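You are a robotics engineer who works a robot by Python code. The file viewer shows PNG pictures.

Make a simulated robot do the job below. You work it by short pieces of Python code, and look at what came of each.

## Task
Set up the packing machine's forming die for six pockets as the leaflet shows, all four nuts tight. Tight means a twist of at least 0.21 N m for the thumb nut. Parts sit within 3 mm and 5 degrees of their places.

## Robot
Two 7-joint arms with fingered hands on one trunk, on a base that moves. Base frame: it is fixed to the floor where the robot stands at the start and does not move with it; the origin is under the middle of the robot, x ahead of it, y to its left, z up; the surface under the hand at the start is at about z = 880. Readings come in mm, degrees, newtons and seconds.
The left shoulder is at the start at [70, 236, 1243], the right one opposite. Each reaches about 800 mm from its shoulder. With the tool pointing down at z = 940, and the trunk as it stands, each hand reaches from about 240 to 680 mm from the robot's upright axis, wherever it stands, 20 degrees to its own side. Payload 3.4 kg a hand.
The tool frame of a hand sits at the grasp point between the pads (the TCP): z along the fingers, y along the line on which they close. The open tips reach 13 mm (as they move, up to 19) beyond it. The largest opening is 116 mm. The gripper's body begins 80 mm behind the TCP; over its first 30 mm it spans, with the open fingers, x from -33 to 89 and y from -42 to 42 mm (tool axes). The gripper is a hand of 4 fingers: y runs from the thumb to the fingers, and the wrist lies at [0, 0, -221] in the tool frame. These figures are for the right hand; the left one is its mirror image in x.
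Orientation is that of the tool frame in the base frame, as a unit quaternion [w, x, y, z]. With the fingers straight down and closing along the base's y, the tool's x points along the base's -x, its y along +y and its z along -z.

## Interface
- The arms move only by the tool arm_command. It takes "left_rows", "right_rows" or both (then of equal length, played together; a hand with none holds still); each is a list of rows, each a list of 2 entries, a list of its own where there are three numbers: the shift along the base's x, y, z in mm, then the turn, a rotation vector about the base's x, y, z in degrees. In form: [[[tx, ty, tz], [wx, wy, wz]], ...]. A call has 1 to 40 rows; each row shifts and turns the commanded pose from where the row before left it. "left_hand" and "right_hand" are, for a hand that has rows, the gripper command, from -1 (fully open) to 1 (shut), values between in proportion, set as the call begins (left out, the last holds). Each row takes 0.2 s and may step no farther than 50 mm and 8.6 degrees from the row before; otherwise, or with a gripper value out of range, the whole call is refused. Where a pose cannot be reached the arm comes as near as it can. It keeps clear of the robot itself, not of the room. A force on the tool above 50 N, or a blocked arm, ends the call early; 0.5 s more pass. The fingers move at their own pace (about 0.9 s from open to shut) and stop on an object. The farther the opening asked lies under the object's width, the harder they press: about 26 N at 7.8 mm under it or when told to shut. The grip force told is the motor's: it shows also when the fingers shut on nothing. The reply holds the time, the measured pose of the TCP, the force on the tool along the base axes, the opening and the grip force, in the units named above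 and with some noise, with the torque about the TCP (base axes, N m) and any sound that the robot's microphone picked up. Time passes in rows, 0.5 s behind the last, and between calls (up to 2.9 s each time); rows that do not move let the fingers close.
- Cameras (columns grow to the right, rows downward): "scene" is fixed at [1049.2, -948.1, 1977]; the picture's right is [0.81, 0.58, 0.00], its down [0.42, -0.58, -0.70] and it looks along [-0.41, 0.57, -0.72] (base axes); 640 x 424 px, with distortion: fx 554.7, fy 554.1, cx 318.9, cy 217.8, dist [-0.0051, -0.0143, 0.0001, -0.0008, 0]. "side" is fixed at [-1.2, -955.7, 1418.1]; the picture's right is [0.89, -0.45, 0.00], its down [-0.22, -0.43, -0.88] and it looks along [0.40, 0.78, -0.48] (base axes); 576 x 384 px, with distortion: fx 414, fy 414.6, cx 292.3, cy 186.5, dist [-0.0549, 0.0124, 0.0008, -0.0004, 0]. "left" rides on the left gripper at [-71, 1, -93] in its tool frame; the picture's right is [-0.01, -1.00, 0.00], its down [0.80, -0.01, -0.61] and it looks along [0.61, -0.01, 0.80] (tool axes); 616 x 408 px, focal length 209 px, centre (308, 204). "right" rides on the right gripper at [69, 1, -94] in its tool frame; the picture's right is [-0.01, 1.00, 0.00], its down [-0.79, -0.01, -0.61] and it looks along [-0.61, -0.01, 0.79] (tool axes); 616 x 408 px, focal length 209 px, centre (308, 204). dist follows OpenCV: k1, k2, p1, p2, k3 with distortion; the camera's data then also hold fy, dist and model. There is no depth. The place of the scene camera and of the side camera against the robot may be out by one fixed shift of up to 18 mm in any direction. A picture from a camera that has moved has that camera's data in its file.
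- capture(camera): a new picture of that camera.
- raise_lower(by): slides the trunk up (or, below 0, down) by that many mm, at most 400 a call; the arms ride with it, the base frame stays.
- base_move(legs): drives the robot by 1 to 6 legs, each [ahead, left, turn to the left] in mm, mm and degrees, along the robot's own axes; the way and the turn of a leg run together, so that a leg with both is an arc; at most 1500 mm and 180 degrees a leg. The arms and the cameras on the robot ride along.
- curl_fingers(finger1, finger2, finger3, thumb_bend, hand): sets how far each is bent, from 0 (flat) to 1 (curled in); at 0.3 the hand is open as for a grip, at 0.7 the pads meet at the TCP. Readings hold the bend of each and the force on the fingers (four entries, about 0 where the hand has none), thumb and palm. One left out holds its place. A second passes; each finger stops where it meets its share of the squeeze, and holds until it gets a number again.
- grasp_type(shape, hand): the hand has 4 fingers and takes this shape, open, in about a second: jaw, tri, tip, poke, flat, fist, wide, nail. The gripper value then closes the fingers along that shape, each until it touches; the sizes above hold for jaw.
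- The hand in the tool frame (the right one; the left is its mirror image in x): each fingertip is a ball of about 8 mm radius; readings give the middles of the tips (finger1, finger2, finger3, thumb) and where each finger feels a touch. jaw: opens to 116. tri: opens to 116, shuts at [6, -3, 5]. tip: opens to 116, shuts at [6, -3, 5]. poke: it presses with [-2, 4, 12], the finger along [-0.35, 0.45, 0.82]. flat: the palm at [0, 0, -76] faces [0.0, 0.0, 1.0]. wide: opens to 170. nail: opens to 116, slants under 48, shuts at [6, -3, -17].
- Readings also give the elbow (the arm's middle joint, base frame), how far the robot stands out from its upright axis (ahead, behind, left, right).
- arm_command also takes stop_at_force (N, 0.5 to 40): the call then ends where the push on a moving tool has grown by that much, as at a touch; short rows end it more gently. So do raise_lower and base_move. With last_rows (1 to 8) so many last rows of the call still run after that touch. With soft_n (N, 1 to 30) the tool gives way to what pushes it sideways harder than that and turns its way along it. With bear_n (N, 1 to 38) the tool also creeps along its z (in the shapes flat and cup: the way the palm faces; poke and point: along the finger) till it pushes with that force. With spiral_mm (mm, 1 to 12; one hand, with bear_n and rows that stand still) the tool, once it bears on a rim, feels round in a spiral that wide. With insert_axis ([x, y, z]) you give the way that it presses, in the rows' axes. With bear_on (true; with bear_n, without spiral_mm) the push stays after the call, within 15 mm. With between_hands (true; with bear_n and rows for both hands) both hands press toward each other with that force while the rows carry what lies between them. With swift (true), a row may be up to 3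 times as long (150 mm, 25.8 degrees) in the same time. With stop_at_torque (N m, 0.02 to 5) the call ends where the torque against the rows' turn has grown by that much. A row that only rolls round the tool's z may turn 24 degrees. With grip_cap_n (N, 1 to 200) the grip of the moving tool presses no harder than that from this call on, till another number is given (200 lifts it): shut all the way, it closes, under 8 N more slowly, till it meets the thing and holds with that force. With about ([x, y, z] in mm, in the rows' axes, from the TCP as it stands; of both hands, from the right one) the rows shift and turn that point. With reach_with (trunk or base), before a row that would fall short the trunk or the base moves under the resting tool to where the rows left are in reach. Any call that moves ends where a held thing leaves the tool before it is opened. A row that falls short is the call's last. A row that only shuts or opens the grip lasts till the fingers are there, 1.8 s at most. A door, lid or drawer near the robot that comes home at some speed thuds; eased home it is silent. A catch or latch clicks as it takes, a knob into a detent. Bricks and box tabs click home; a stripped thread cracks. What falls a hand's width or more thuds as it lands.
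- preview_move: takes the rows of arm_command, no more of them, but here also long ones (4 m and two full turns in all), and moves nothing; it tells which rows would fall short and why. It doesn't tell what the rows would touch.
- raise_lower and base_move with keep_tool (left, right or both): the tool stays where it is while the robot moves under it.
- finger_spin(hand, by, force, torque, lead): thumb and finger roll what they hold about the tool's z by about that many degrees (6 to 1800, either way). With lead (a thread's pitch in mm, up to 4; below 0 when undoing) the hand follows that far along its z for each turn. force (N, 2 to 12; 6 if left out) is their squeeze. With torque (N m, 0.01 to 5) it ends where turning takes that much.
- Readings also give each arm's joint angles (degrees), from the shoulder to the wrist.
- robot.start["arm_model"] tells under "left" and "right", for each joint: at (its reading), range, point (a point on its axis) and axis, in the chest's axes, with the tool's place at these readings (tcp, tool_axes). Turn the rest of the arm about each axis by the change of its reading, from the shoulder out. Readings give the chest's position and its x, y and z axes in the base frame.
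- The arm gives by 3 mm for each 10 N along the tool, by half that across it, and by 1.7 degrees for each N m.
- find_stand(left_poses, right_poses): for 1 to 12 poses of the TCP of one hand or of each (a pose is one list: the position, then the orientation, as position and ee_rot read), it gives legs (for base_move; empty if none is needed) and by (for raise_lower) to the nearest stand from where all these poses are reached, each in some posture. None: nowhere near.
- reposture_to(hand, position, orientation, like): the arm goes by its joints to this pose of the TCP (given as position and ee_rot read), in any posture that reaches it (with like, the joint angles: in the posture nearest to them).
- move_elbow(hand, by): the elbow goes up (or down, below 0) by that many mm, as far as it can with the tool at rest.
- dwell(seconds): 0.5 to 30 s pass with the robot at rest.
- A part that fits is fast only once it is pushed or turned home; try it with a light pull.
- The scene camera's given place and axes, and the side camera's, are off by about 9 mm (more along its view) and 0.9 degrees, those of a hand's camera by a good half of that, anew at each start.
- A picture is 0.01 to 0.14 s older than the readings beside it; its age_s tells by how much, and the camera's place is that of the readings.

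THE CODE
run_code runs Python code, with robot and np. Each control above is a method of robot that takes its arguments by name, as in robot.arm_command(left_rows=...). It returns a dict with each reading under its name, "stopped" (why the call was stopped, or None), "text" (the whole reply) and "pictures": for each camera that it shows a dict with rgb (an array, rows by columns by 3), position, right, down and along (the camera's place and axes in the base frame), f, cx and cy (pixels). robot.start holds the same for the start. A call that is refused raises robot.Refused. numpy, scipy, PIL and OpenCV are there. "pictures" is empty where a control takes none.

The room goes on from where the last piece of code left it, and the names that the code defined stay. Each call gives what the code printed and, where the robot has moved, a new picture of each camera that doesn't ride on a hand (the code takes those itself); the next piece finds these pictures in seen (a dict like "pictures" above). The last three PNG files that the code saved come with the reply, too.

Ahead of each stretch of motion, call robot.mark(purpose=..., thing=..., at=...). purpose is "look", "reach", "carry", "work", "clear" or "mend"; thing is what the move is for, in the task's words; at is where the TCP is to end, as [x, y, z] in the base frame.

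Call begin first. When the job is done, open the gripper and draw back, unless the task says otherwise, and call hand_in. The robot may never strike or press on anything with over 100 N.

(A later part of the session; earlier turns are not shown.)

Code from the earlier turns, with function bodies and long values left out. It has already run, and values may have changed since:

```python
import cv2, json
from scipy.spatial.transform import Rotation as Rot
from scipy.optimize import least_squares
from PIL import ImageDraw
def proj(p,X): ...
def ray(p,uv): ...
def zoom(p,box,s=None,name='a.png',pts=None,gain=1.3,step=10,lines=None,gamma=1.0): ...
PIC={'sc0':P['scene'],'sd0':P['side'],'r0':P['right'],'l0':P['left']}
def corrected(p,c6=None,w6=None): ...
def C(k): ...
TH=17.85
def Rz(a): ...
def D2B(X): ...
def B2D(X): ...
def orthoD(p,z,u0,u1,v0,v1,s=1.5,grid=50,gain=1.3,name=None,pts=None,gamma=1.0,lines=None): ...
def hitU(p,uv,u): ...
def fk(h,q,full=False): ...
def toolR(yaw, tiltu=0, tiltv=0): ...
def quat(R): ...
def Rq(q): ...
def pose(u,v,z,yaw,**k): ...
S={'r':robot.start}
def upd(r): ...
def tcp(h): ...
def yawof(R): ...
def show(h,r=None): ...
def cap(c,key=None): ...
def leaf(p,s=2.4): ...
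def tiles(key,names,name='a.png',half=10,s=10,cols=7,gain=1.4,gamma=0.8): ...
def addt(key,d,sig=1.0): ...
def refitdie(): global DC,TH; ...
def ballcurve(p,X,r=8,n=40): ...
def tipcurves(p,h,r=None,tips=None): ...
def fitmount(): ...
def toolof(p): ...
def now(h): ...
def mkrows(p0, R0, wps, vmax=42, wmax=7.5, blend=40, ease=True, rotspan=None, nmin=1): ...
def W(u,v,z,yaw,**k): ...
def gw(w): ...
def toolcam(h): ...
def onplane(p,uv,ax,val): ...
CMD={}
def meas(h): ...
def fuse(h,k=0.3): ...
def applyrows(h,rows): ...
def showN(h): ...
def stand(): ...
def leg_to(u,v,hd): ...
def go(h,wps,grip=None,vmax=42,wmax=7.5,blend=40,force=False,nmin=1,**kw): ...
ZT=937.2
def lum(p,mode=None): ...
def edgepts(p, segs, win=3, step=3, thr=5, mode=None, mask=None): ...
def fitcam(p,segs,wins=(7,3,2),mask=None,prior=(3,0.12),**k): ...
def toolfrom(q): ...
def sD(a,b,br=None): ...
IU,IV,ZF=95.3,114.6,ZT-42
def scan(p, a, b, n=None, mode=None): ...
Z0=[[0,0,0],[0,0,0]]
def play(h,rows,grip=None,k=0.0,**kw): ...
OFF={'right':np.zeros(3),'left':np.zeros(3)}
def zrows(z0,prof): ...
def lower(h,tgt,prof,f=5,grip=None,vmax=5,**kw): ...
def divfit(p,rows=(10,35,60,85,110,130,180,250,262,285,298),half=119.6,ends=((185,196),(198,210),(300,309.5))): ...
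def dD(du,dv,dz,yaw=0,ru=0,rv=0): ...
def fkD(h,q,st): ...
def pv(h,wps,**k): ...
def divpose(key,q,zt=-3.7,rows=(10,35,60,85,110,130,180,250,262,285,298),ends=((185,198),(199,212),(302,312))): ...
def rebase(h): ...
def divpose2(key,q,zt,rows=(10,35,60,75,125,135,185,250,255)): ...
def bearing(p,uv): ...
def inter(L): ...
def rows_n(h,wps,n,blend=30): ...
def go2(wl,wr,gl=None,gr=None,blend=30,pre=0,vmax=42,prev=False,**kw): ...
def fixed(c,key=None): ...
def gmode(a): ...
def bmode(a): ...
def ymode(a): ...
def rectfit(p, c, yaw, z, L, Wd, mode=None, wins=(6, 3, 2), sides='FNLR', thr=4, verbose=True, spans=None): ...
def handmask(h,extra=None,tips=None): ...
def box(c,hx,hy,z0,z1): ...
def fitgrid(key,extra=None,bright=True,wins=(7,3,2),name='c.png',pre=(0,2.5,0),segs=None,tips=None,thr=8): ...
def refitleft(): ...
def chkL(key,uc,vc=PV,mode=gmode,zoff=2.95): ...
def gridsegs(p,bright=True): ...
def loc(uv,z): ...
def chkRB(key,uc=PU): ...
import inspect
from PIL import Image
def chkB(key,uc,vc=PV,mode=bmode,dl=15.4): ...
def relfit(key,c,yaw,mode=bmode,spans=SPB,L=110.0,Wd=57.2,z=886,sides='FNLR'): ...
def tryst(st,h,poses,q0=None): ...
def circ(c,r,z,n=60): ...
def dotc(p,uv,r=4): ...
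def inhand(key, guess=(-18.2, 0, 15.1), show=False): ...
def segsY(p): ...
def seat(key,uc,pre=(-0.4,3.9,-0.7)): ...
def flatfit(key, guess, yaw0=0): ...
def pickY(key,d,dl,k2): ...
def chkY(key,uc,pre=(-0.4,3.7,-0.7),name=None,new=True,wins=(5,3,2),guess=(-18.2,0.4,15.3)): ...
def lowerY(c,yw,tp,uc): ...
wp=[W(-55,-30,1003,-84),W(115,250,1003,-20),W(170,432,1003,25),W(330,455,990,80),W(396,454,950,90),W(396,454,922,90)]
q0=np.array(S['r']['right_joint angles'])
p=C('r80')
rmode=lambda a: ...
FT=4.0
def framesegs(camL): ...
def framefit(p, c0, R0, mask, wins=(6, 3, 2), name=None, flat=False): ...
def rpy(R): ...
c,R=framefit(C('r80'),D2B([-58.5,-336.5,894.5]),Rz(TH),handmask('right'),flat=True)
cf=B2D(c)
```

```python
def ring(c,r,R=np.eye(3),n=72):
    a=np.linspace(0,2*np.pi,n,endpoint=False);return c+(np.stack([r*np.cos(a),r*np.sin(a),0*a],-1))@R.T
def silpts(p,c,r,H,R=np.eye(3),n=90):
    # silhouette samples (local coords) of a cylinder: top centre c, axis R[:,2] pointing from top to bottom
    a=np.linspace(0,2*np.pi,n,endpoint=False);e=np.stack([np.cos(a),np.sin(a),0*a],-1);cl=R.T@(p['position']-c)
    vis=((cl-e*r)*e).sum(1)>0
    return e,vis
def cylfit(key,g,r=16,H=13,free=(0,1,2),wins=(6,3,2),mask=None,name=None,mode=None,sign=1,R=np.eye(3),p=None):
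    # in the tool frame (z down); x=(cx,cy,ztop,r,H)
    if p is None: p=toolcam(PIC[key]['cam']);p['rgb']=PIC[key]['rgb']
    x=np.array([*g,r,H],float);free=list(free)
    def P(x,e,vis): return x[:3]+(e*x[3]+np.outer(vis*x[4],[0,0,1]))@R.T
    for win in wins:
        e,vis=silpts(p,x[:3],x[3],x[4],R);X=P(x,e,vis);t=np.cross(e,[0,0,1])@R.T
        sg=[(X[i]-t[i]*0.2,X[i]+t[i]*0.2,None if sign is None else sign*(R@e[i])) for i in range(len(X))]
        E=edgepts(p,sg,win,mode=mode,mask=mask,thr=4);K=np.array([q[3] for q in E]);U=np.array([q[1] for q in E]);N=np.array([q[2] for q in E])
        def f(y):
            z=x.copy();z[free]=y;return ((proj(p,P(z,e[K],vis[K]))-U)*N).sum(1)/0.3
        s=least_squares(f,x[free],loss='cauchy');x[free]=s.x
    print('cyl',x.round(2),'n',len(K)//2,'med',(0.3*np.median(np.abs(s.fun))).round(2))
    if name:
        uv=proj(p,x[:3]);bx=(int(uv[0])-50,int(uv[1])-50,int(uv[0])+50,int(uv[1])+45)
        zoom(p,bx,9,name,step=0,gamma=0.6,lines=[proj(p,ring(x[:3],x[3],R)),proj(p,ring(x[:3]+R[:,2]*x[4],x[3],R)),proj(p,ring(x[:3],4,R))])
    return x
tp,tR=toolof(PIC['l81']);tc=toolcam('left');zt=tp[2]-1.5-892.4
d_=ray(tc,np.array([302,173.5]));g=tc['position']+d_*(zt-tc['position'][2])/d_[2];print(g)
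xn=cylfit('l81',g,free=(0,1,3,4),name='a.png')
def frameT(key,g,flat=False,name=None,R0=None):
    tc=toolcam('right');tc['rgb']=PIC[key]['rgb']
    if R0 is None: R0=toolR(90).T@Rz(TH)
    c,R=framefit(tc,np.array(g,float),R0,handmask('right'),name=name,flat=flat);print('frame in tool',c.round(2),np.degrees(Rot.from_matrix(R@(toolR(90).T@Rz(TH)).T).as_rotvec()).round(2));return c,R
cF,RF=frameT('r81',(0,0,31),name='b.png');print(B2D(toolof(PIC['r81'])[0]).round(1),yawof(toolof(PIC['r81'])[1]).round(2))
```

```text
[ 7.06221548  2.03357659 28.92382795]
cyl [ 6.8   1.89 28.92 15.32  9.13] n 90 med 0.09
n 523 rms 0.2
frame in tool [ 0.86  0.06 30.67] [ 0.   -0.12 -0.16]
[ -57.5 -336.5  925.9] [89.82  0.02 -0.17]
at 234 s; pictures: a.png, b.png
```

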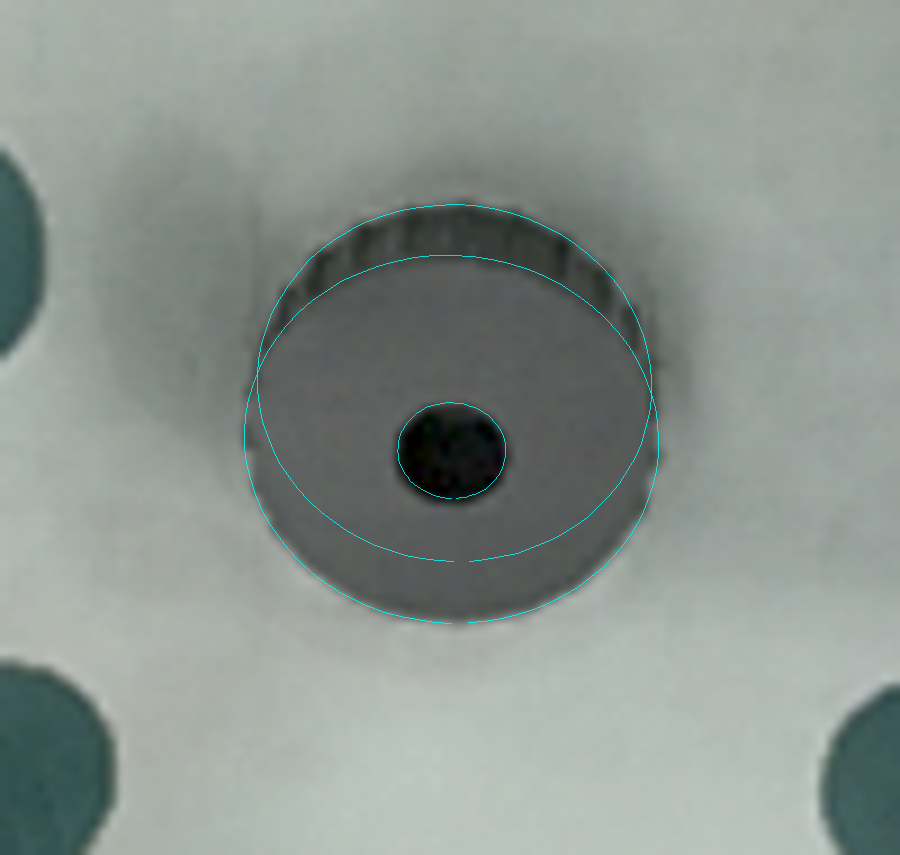

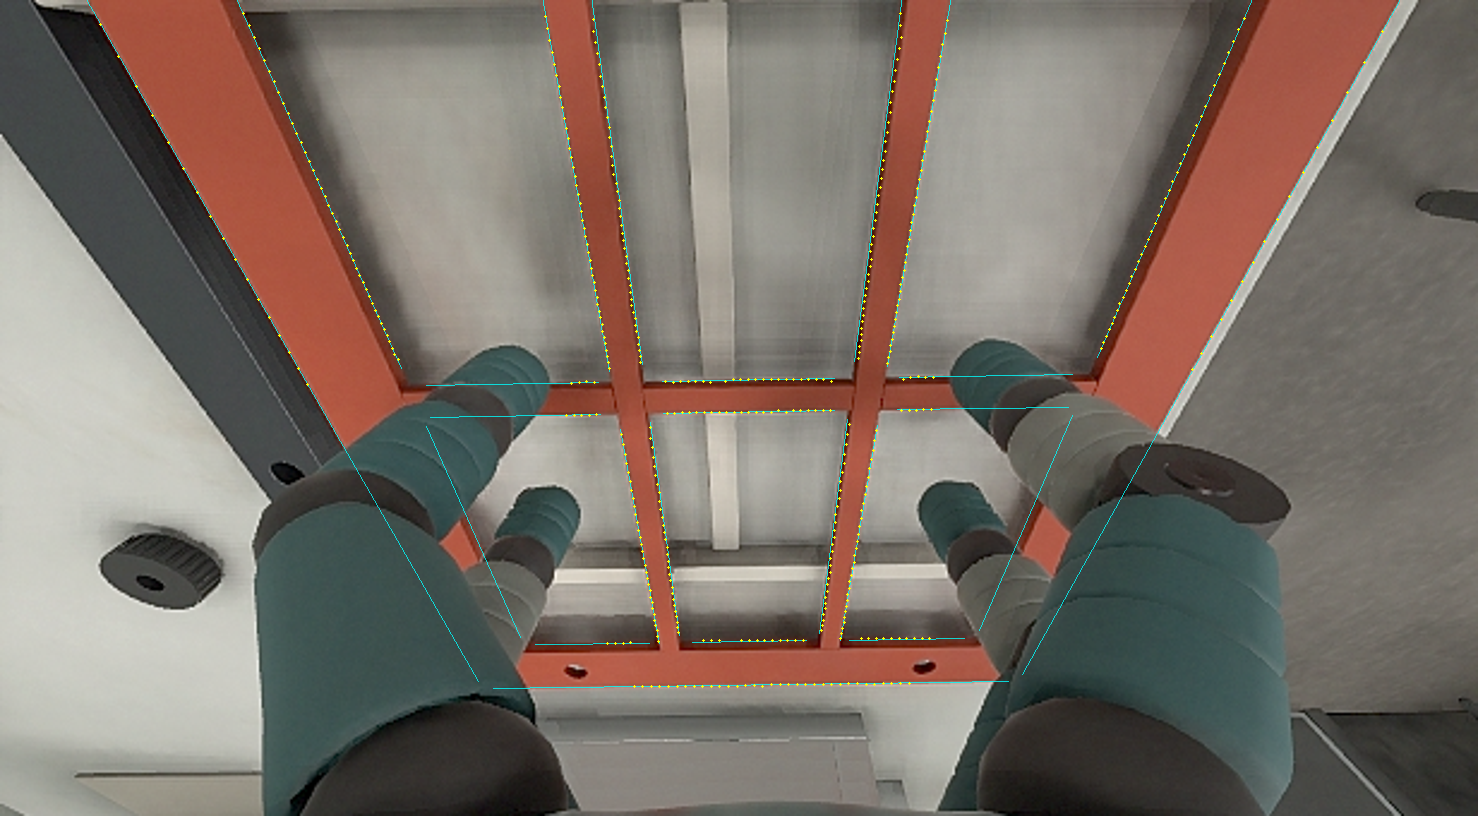

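```python
def play2(rl,rr,gl=None,gr=None,**kw):
    n=max(len(rl),len(rr));rl=rl+[Z0]*(n-len(rl));rr=rr+[Z0]*(n-len(rr));a=dict(left_rows=rl,right_rows=rr)
    if gl is not None:a['left_hand']=gl
    if gr is not None:a['right_hand']=gr
    r=upd(robot.arm_command(**a,**kw))
    for h,rw in(('left',rl),('right',rr)):
        applyrows(h,rw)
        if r['stopped']: rebase(h)
        showN(h)
    return r
def tool2D(h,key,v): return Rz(TH).T@(toolof(PIC[key])[1]@np.array(v,float))
eL=tool2D('left','l81',[6.8-0.4,1.9,28.9-0.9]);eR=tool2D('right','r81',[0.86,0.06,30.67-2.6]);print(eL,eR)
play2([dD(eL[0],eL[1],-8),dD(0,0,-10),dD(0,0,-7),dD(0,0,eL[2]+25)],[dD(eR[0],eR[1],-8,0.16),dD(0,0,-10),dD(0,0,-7),dD(0,0,eR[2]+25)])
cap('left','l82');cap('right','r82')
xn2=cylfit('l82',(0.4,0,0.9),r=15.32,H=9.1,free=(0,1,2,4),name='a.png')
cF,RF=frameT('r82',(0,0,2.6),name='b.png')
```

```text
[ -1.98513133  -6.25283781 -28.02733082] [ -0.05425009  -0.94266548 -28.06735717]
left t 235.7 D [392.  453.8 894.1] est [391.7 454.4 894.8] yaw/tilt [89.74 -0.2   0.31] F [ 0.2 -0.7  0.3] T [ 0.01 -0.04  0.  ] w 47.3 g 0.1 q [70, 51, -78, 38, -96, 78, 6] stop None
right t 235.7 D [ -55.7 -336.6  897.5] est [ -58.1 -337.   897.2] yaw/tilt [90.44 -0.1  -0.04] F [0.9 0.  0.5] T [ 0.    0.01 -0.01] w 87.6 g 0.1 q [47, 81, -66, 114, -104, 76, 13] stop None
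cyl [ 0.79  0.44  0.83 15.32 10.13] n 90 med 0.13
n 485 rms 0.19
frame in tool [0.32 0.63 2.65] [ 0.04 -0.15  0.32]
at 236 s; pictures: scene, side, a.png, b.png
```

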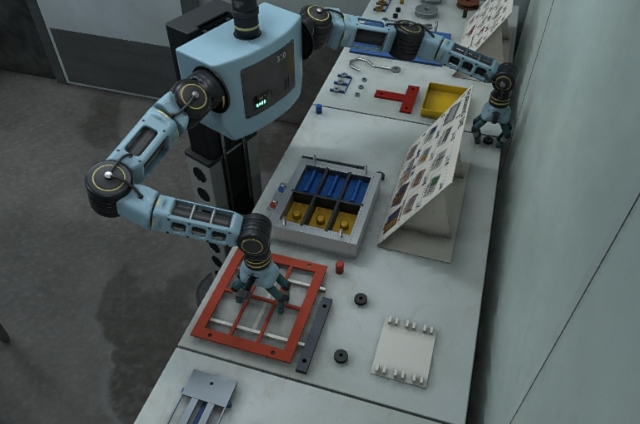

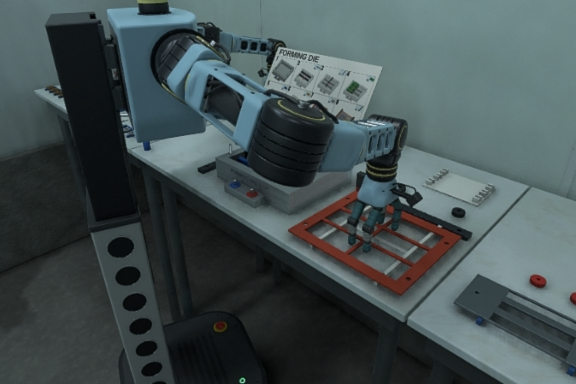

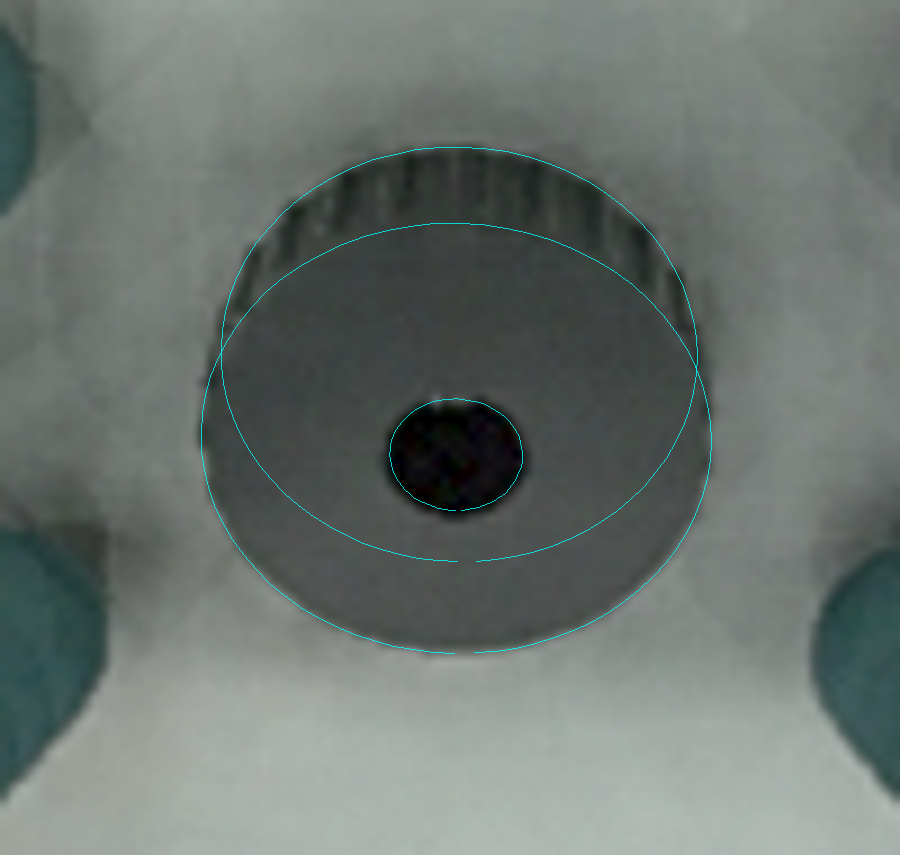

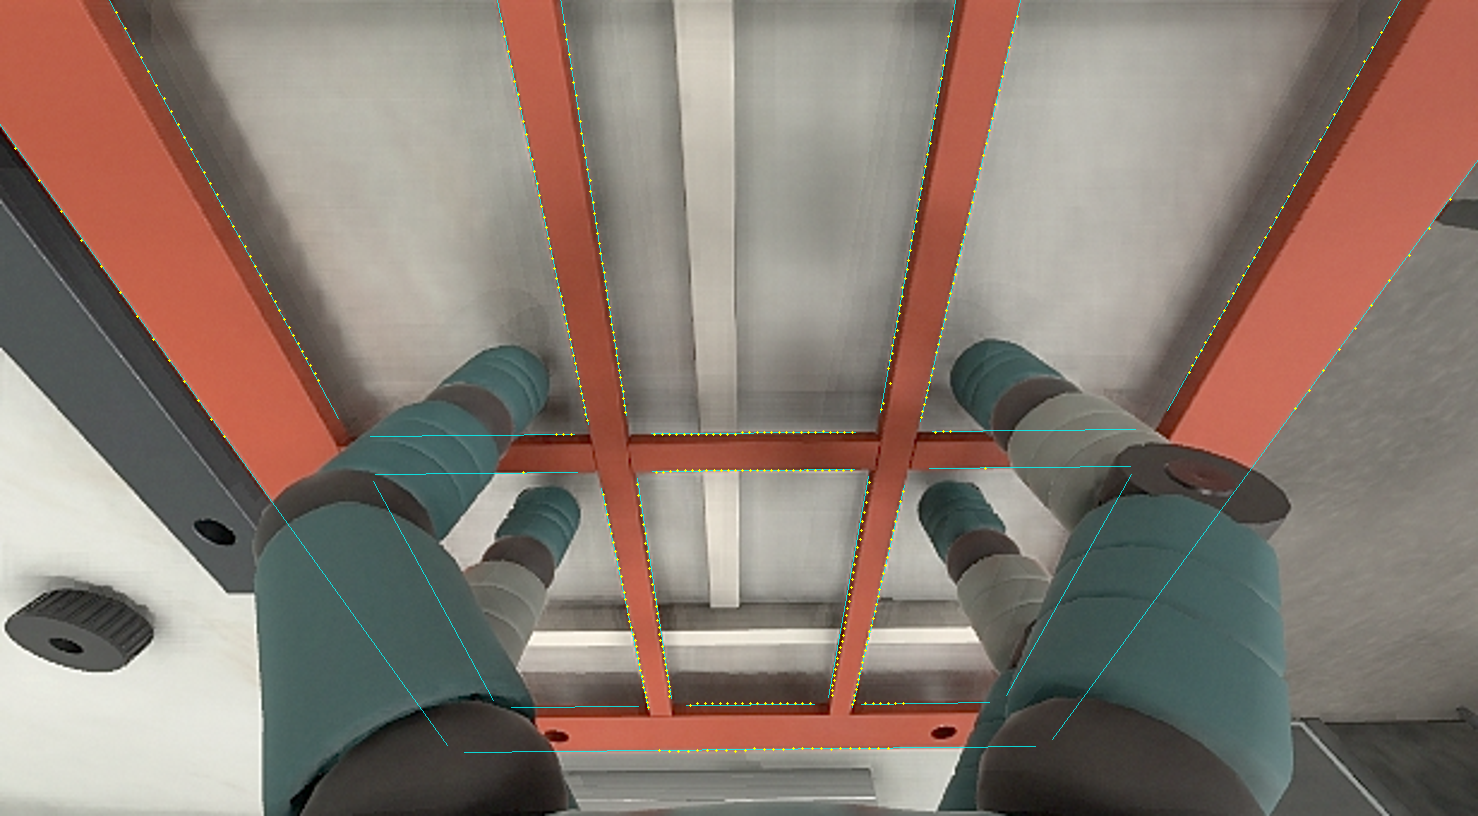

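```python
play2([Z0]*3,[Z0]*3,gl=gw(4),gr=gw(62),grip_cap_n=20)
r=S['r']
for h in('left','right'): print(r[h+'_fingertips'],r[h+'_finger forces'])
cap('left','l83');cap('right','r83')
Image.fromarray(np.clip((PIC['l83']['rgb']/255.)**0.7*300,0,255).astype(np.uint8)).resize((1232,816)).save('a.png')
cF,RF=frameT('r83',(0,0,2.6),name='b.png')
```

```text
left t 238.4 D [392.2 453.6 894.1] est [391.7 454.4 894.8] yaw/tilt [89.73 -0.19  0.32] F [0.1 0.2 0.5] T [-0.02  0.01  0.01] w 3.7 g 0.6 q [70, 51, -78, 38, -96, 78, 6] stop None
right t 238.4 D [ -55.7 -336.3  897.5] est [ -58.1 -337.   897.2] yaw/tilt [90.46 -0.12 -0.01] F [ 0.5  0.1 -0.1] T [0.03 0.   0.03] w 67.4 g 18.6 q [47, 81, -66, 115, -104, 76, 13] stop None
[[-19.0, 5.7, 2.9], [18.8, 5.6, 2.8], [18.1, -7.0, 2.7], [-19.8, -8.3, 2.8]] [0.4, 0.5, 0.1, 0.0, 0.1, 0.0]
[[18.7, 43.0, 5.0], [-19.0, 42.7, 4.9], [-18.3, -41.0, 5.1], [19.7, -41.3, 3.7]] [16.2, 16.4, 16.0, 0.1, 17.2, 0.0]
n 440 rms 0.21
frame in tool [0.51 0.7  2.62] [ 0.06 -0.12  0.34]
at 238 s; pictures: scene, side, a.png, b.png
```

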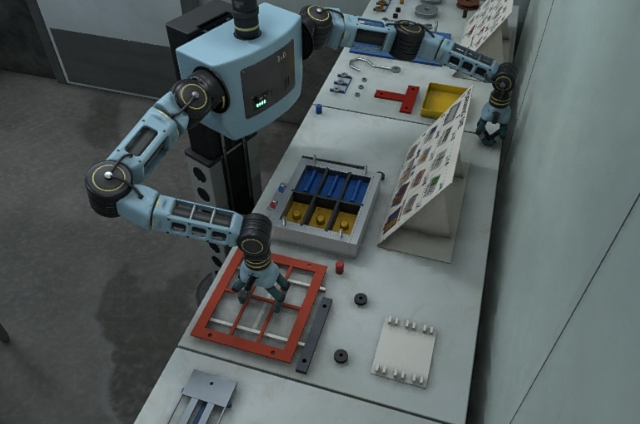

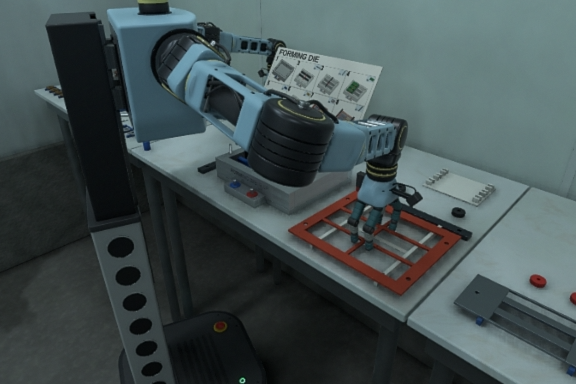

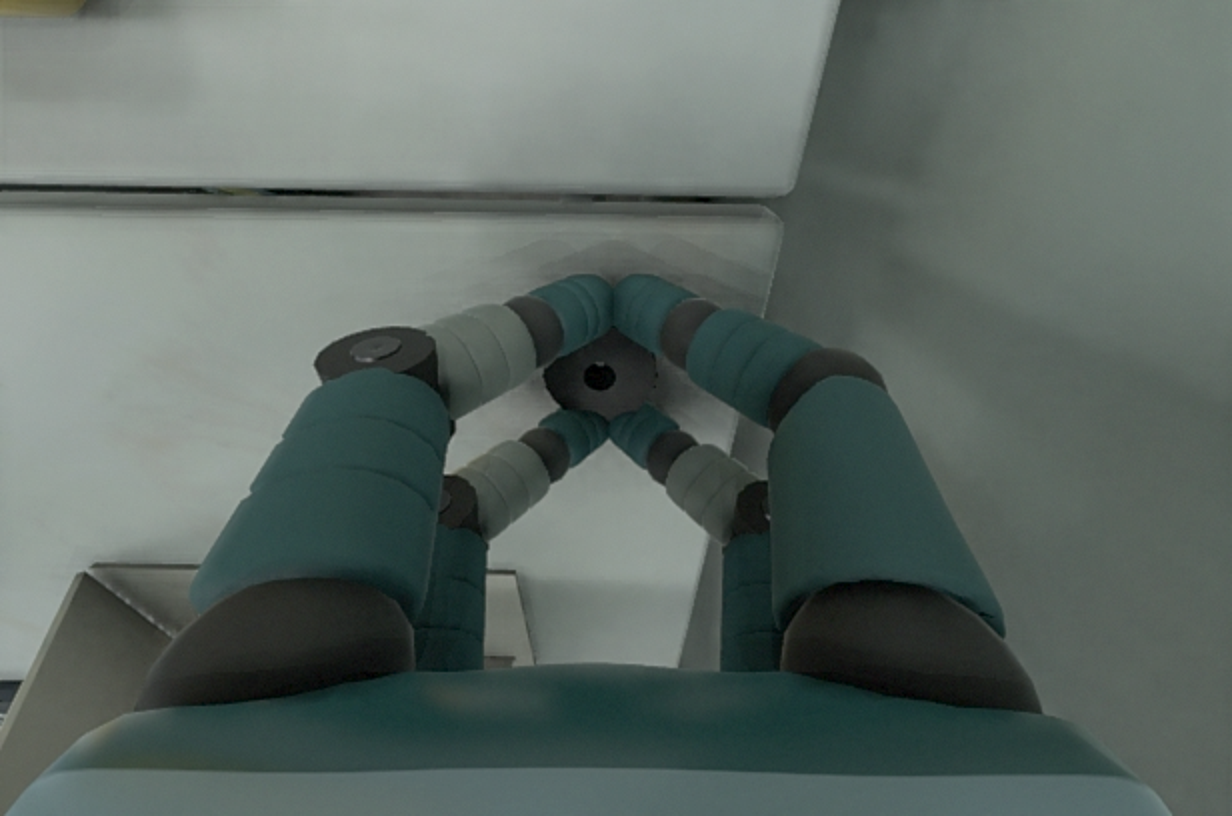

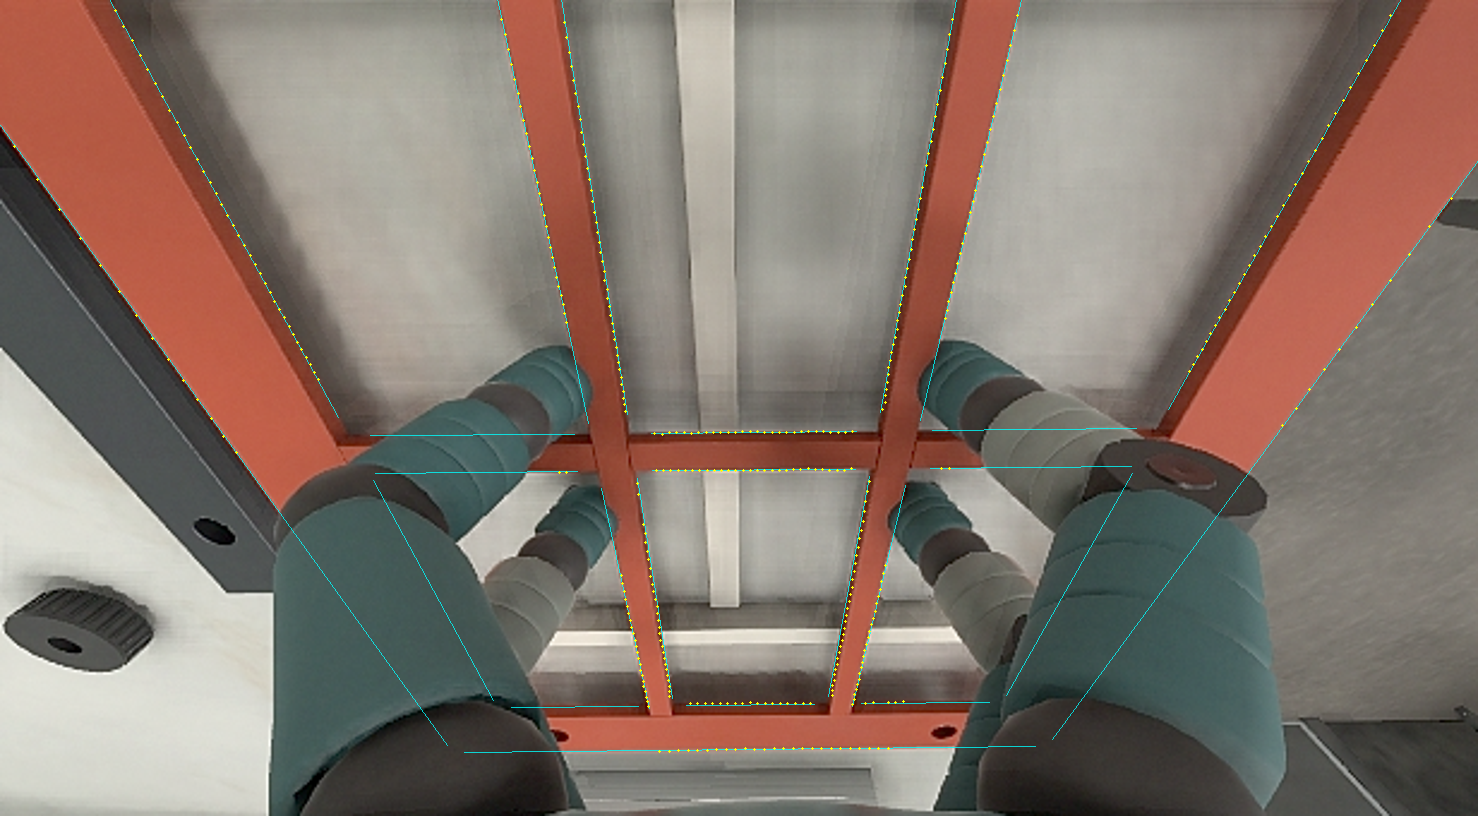

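```python
def holeT(key,uv,z,r=6):
    tc=toolcam(PIC[key]['cam']);tc['rgb']=PIC[key]['rgb'];u=dotc(tc,np.array(uv,float),r);d_=ray(tc,u);return tc['position']+d_*(z-tc['position'][2])/d_[2]
g=holeT('l83',(300,188),0.83,9);print(g,holeT('l82',(305,184),0.83,9))
robot.mark(purpose='mend',thing='far thumb nut, grip it with one finger pair',at=D2B([391,435,895]).round(0).tolist())
eL=tool2D('left','l83',[g[0]-0.3+18.8,g[1]-0.1,0]);print(eL)
play('left',[Z0,Z0,dD(eL[0]*0.5,eL[1]*0.55,0),dD(eL[0]*0.5,eL[1]*0.45,0)],grip=gw(42))
cap('left','l84');xn=cylfit('l84',(-18.8,0,0.9),r=15.32,H=9.8,free=(0,1,2),name='a.png',mask=None)
```

```text
[0.80679453 2.68443465 0.83      ] [0.94818778 0.49316114 0.83      ]
[ -2.67628866 -19.29401866  -0.09970173]
left t 240.3 D [388.9 436.2 894.9] est [389.  435.1 894.8] yaw/tilt [89.78 -0.02  0.38] F [-0.2 -0.6  0.3] T [-0.01 -0.01  0.  ] w 41.7 g 0.1 q [70, 52, -78, 44, -96, 78, 11] stop None
cyl [-17.67   1.62   1.3   15.32   9.8 ] n 83 med 0.16
at 240 s; pictures: scene, side, a.png
```

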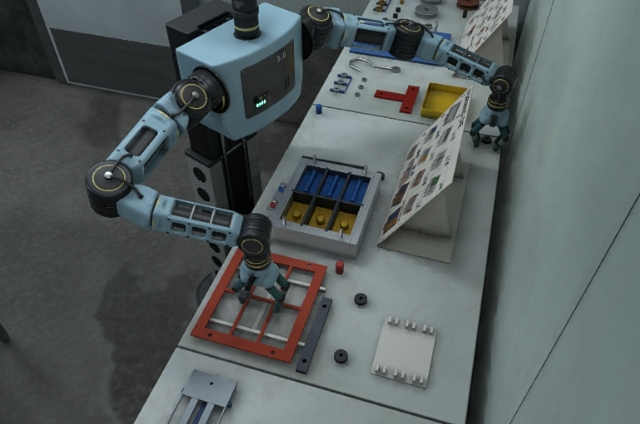

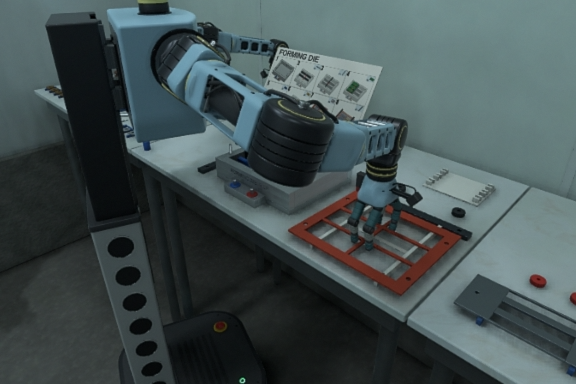

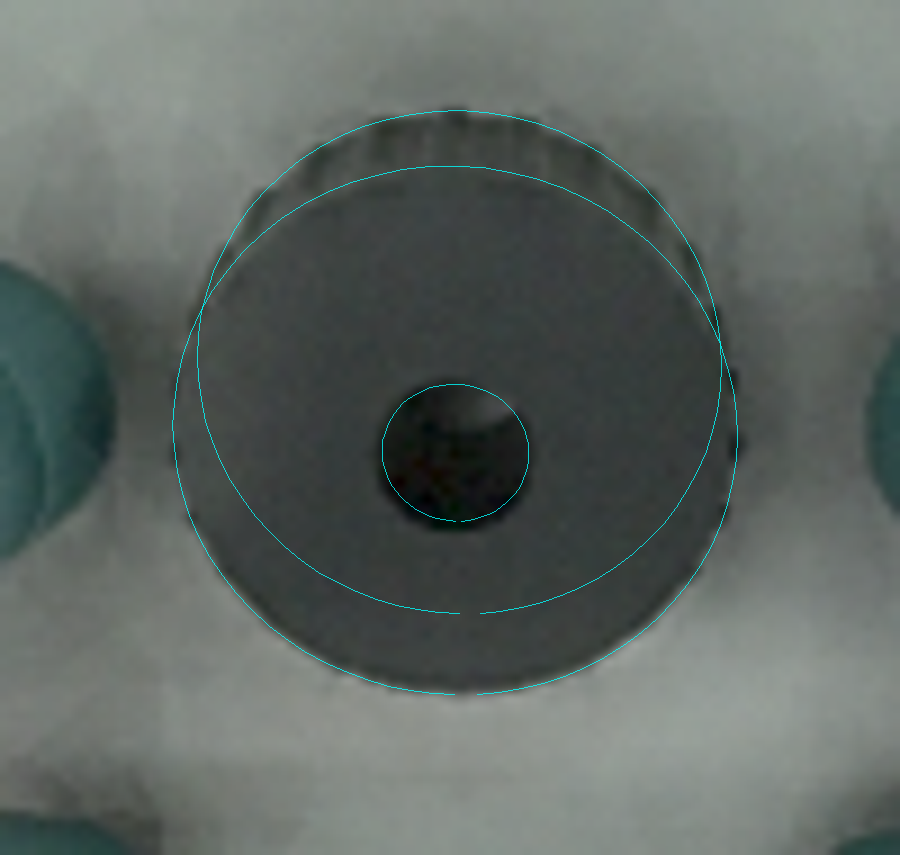

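```python
play('left',[Z0,Z0],grip=gw(20),grip_cap_n=13)
r=S['r'];print(r['left_fingertips'],r['left_finger forces'],r['right_finger forces'])
cap('left','l85');Image.fromarray(np.clip((PIC['l85']['rgb']/255.)**0.7*300,0,255).astype(np.uint8)).resize((1232,816)).save('b.png')
def tipmask(h):
    tc=toolcam(h);m=np.zeros((408,616),np.uint8)
    for t in S['r'][h+'_fingertips']: cv2.fillPoly(m,[ballcurve(tc,np.array(t,float),8.5).round().astype(np.int32)],1)
    return cv2.dilate(m,np.ones((5,5),np.uint8))>0
xn=cylfit('l85',(-17.7,0.3,1.2),r=15.32,H=9.8,free=(0,1,2),name='a.png',mask=tipmask('left'))
```

```text
left t 241.8 D [388.9 435.9 894.8] est [389.  435.1 894.8] yaw/tilt [89.74 -0.05  0.29] F [-0.1 -0.   0.1] T [ 0.    0.01 -0.01] w 21.6 g 4.7 q [70, 52, -78, 43, -96, 78, 11] stop None
[[-19.1, 21.3, 4.4], [19.6, 8.0, 1.4], [19.0, -7.0, 0.3], [-19.0, -19.6, 5.2]] [7.5, 0.0, 0.0, 0.1, 7.3, 0.0] [16.3, 16.5, 16.1, 0.0, 17.3, 0.1]
cyl [-17.32   0.57   1.03  15.32   9.8 ] n 67 med 0.13
at 242 s; pictures: scene, side, b.png, a.png
```

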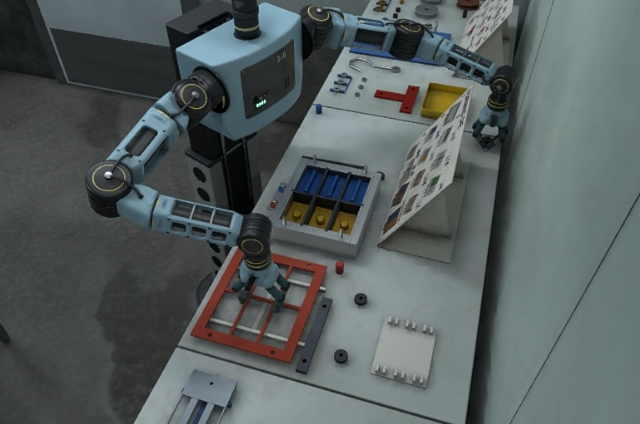

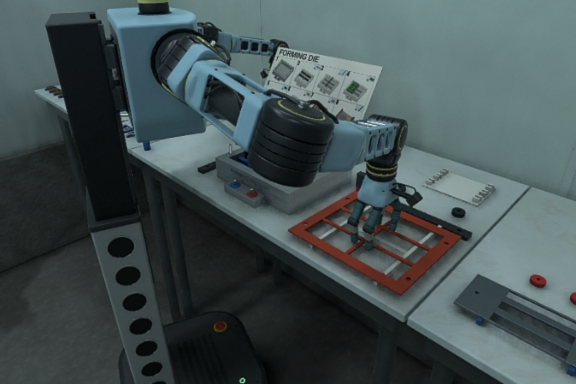

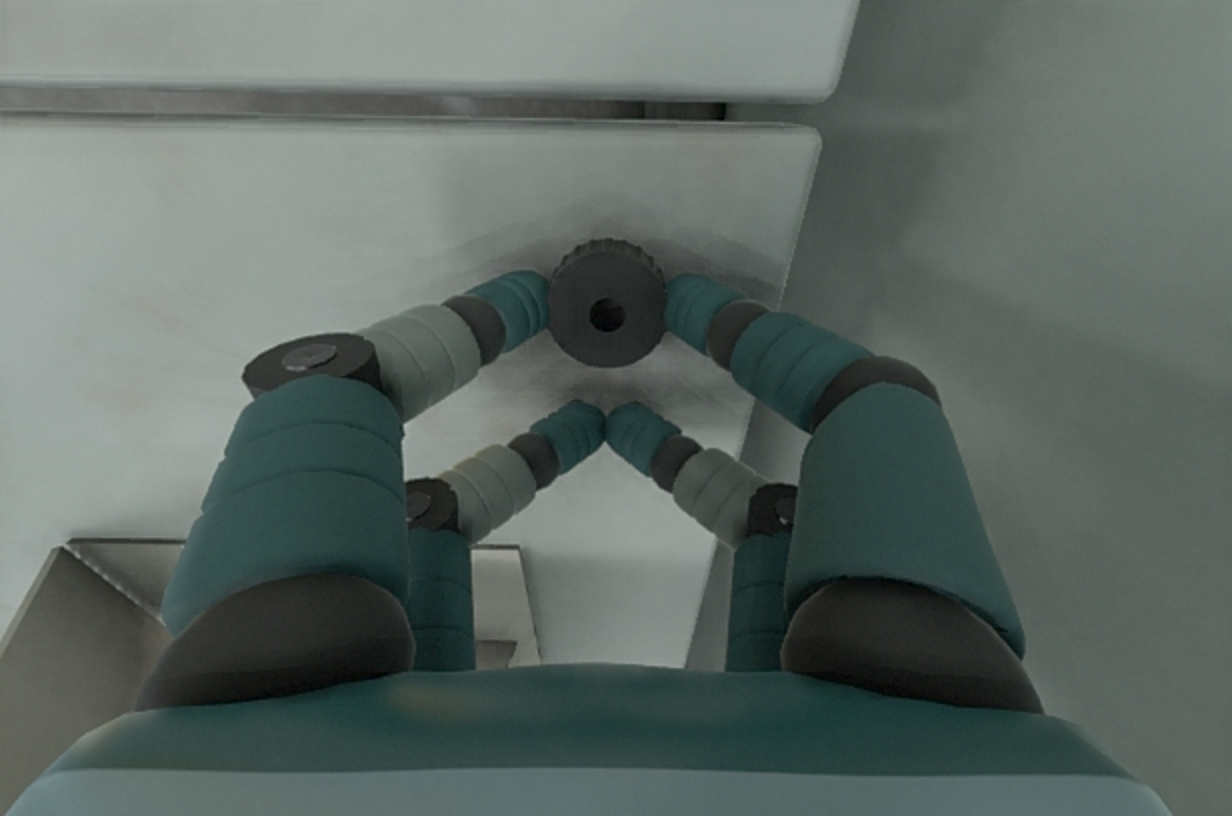

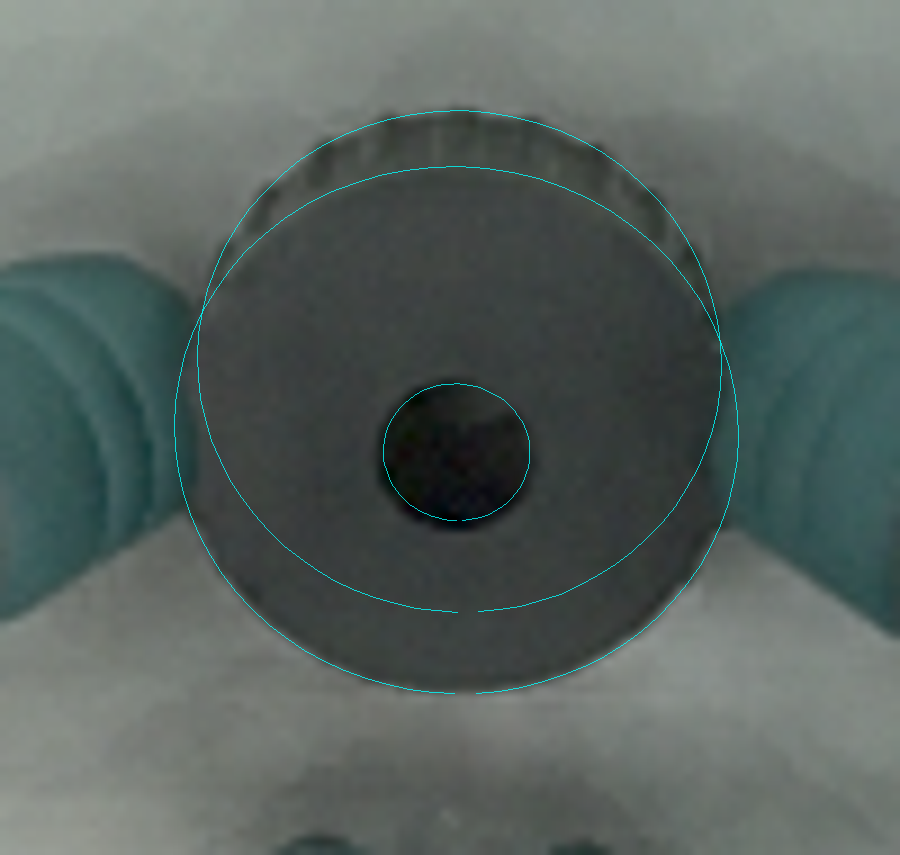

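```python
robot.mark(purpose='carry',thing='red frame onto the studs (left hand keeps the thumb nut)',at=D2B([0,0,944]).round(0).tolist())
pl=B2D(CMD['left'][0]);pr=B2D(CMD['right'][0]);yr=yawof(CMD['right'][1])[0]
go2([W(pl[0],pl[1],935,89.8),W(350,440,985,90),W(130,430,1005,90)],[W(pr[0],pr[1],965,yr),W(-50,-315,989,yr),W(-1.5,-25,987,90.3),W(-1,-2,976,90.3)],blend=22,vmax=34)
cap('right','r86');cap('left','l86')
cF,RF=frameT('r86',(0.5,0.7,2.6),name='b.png')
xn=cylfit('l86',(-17.3,0.5,1.0),r=15.32,H=9.8,free=(0,1,2),mask=tipmask('left'));print(S['r']['left_finger forces'],S['r']['right_finger forces'])
```

```text
left t 246.0 D [ 130.1  431.  1004.3] est [ 130.   430.3 1004.8] yaw/tilt [90.17 -0.09 -0.13] F [-0.2  0.3  0.1] T [ 0.02  0.02 -0.02] w 21.6 g 3.3 q [75, 110, -80, 131, -89, 84, 43] stop None
right t 246.0 D [ -0.3  -1.1 975.9] est [ -0.8  -1.7 976. ] yaw/tilt [90.42 -0.05 -0.09] F [-0.2  0.2 -3. ] T [-0.01  0.03  0.01] w 67.4 g 18.3 q [71, 27, -82, 123, -104, 99, 73] stop None
n 382 rms 0.19
frame in tool [0.46 0.57 2.88] [0.12 0.12 0.43]
cyl [-16.78   0.06   2.15  15.32   9.8 ] n 65 med 0.13
[4.2, 0.1, 0.0, 0.1, 3.9, 0.0] [16.1, 16.4, 15.8, 0.1, 16.7, 0.0]
at 246 s; pictures: scene, side, b.png
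```

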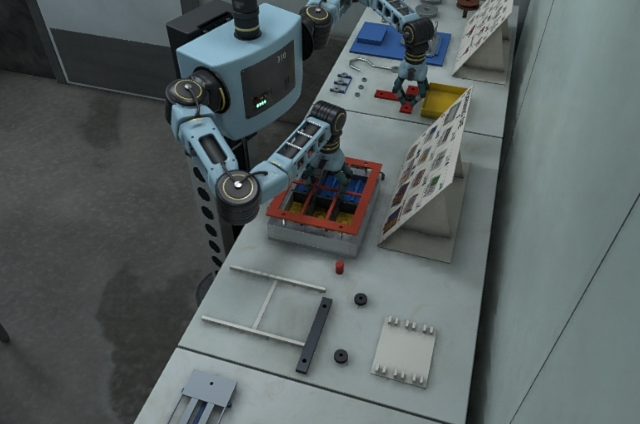

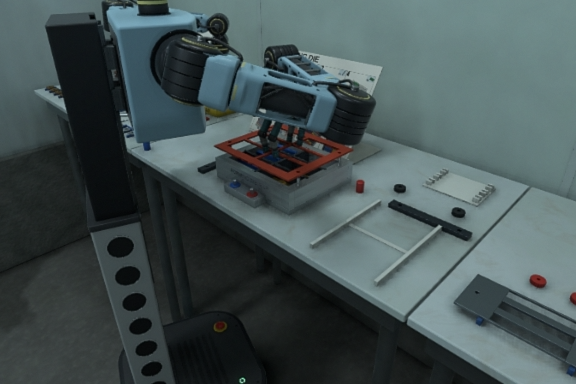

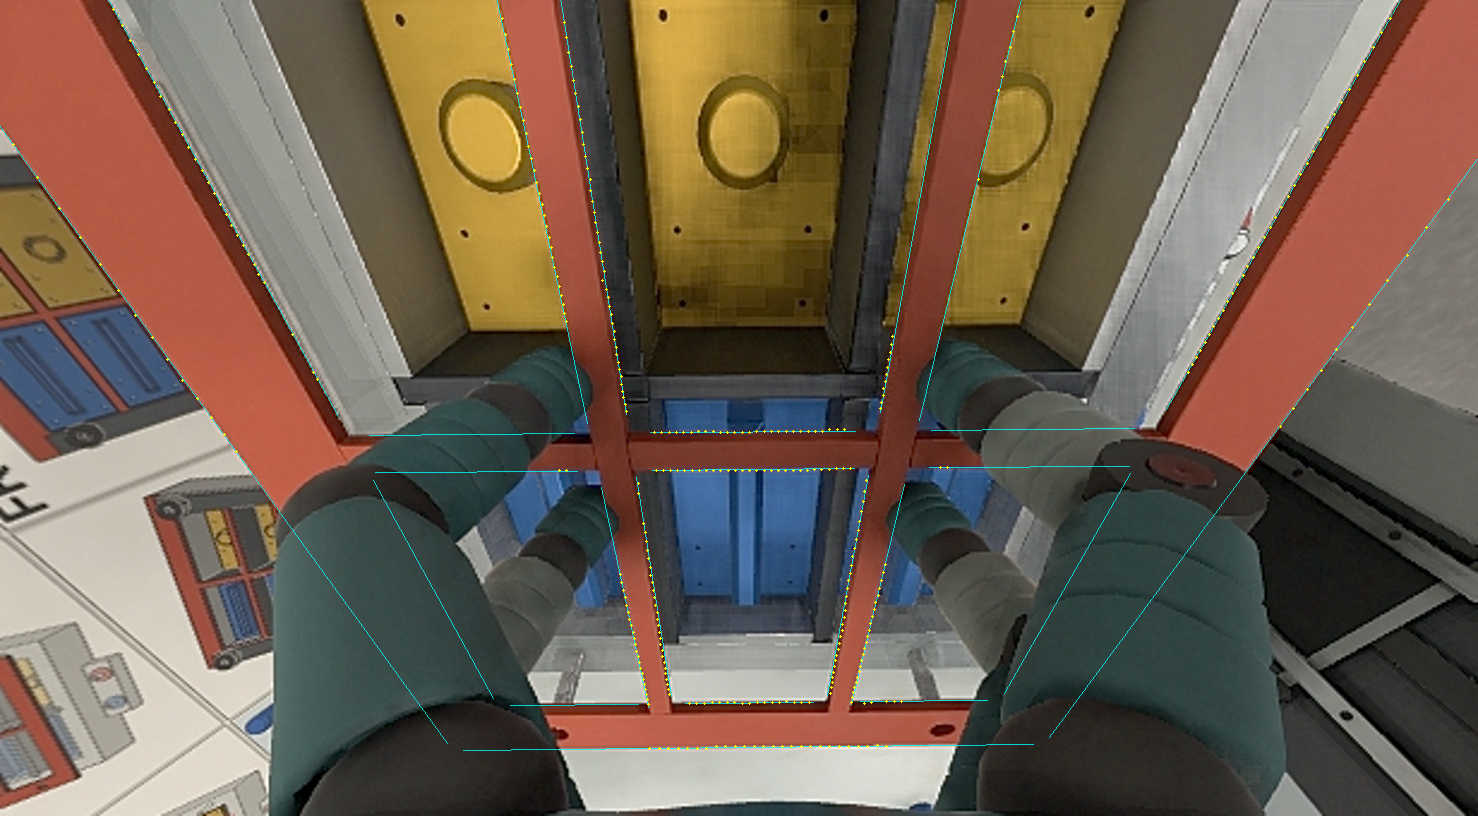

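```python
def chkF(key,pre=(0,2.5,0),name='c.png',new=True,wins=(7,3,2)):
    if new: cap('right',key)
    cF,RF=frameT(key,(0.5,0.6,2.8))
    p=corrected(C(key),np.zeros(6),np.concatenate([Rz(TH)@np.array(pre,float),np.zeros(3)]))
    m=handmask('right')|(cv2.dilate((rmode(p['rgb'].astype(float))>45).astype(np.uint8),np.ones((7,7),np.uint8))>0)
    ZD=ZT-0.5
    sg=[sD((s*IU,-100,ZT),(s*IU,-9,ZT),(s,0,0)) for s in(-1,1)]+[sD((a,IV,ZT),(b,IV,ZT),(0,1,0)) for a,b in[(-91,-42),(-24,24),(42,91)]]+[sD((-24,4,ZD),(24,4,ZD),(0,1,0))]+[sD((s*37.15,a,ZD),(s*37.15,b,ZD),(s,0,0)) for s in(-1,1) for a,b in[(-100,-9),(9,110)]]
    q=fitcam(p,sg,wins=wins,mask=m,thr=6);tp,tR=toolfrom(q);c=tp+tR@cF;R=tR@RF
    print('tool',B2D(tp).round(2),yawof(tR).round(2),'frame',B2D(c).round(2),np.degrees(Rot.from_matrix(Rz(TH).T@R).as_rotvec()).round(2))
    if name:
        E=edgepts(q,sg,2,mask=m,thr=6)
        L=[proj(q,np.linspace(s[0],s[1],2)) for s in sg]+[proj(q,ring(D2B([a*75.5,129.7,z]),4)) for a in(-1,1) for z in(ZT,963.6)]+[proj(q,ring(c+R@np.array([a*75.5,129.7,0]),4.7)) for a in(-1,1)]
        im=zoom(q,(0,0,616,340),2.4,None,step=0,gamma=0.7,lines=L);d=ImageDraw.Draw(im)
        for e in E: d.ellipse([e[1][0]*2.4-1,e[1][1]*2.4-1,e[1][0]*2.4+1,e[1][1]*2.4+1],fill=(255,0,0))
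        im.save(name);zoom(q,(215,255,410,320),7.5,'a.png',step=0,gamma=0.7,lines=L[-6:])
    return q,c,R
q,c,R=chkF('r86',new=False)
```

```text
n 382 rms 0.19
frame in tool [0.46 0.56 2.87] [0.12 0.12 0.43]
cam shift (die axes) [-1.22 -0.73 -0.54] [ 0.06 -0.32 -0.07] res {0: (46, 0.3), 1: (47, 0.1), 2: (8, -0.1), 3: (15, -0.3), 4: (3, 0.4), 5: (18, 0.1), 6: (39, -0.2), 7: (25, -0.0), 8: (3, -0.3), 9: (7, -0.3)}
tool [ -0.89   0.82 975.38] [90.36  0.27 -0.02] frame [ -1.44   0.36 972.5 ] [-0.15 -0.39 -0.07]
at 246 s; pictures: c.png, a.png
```

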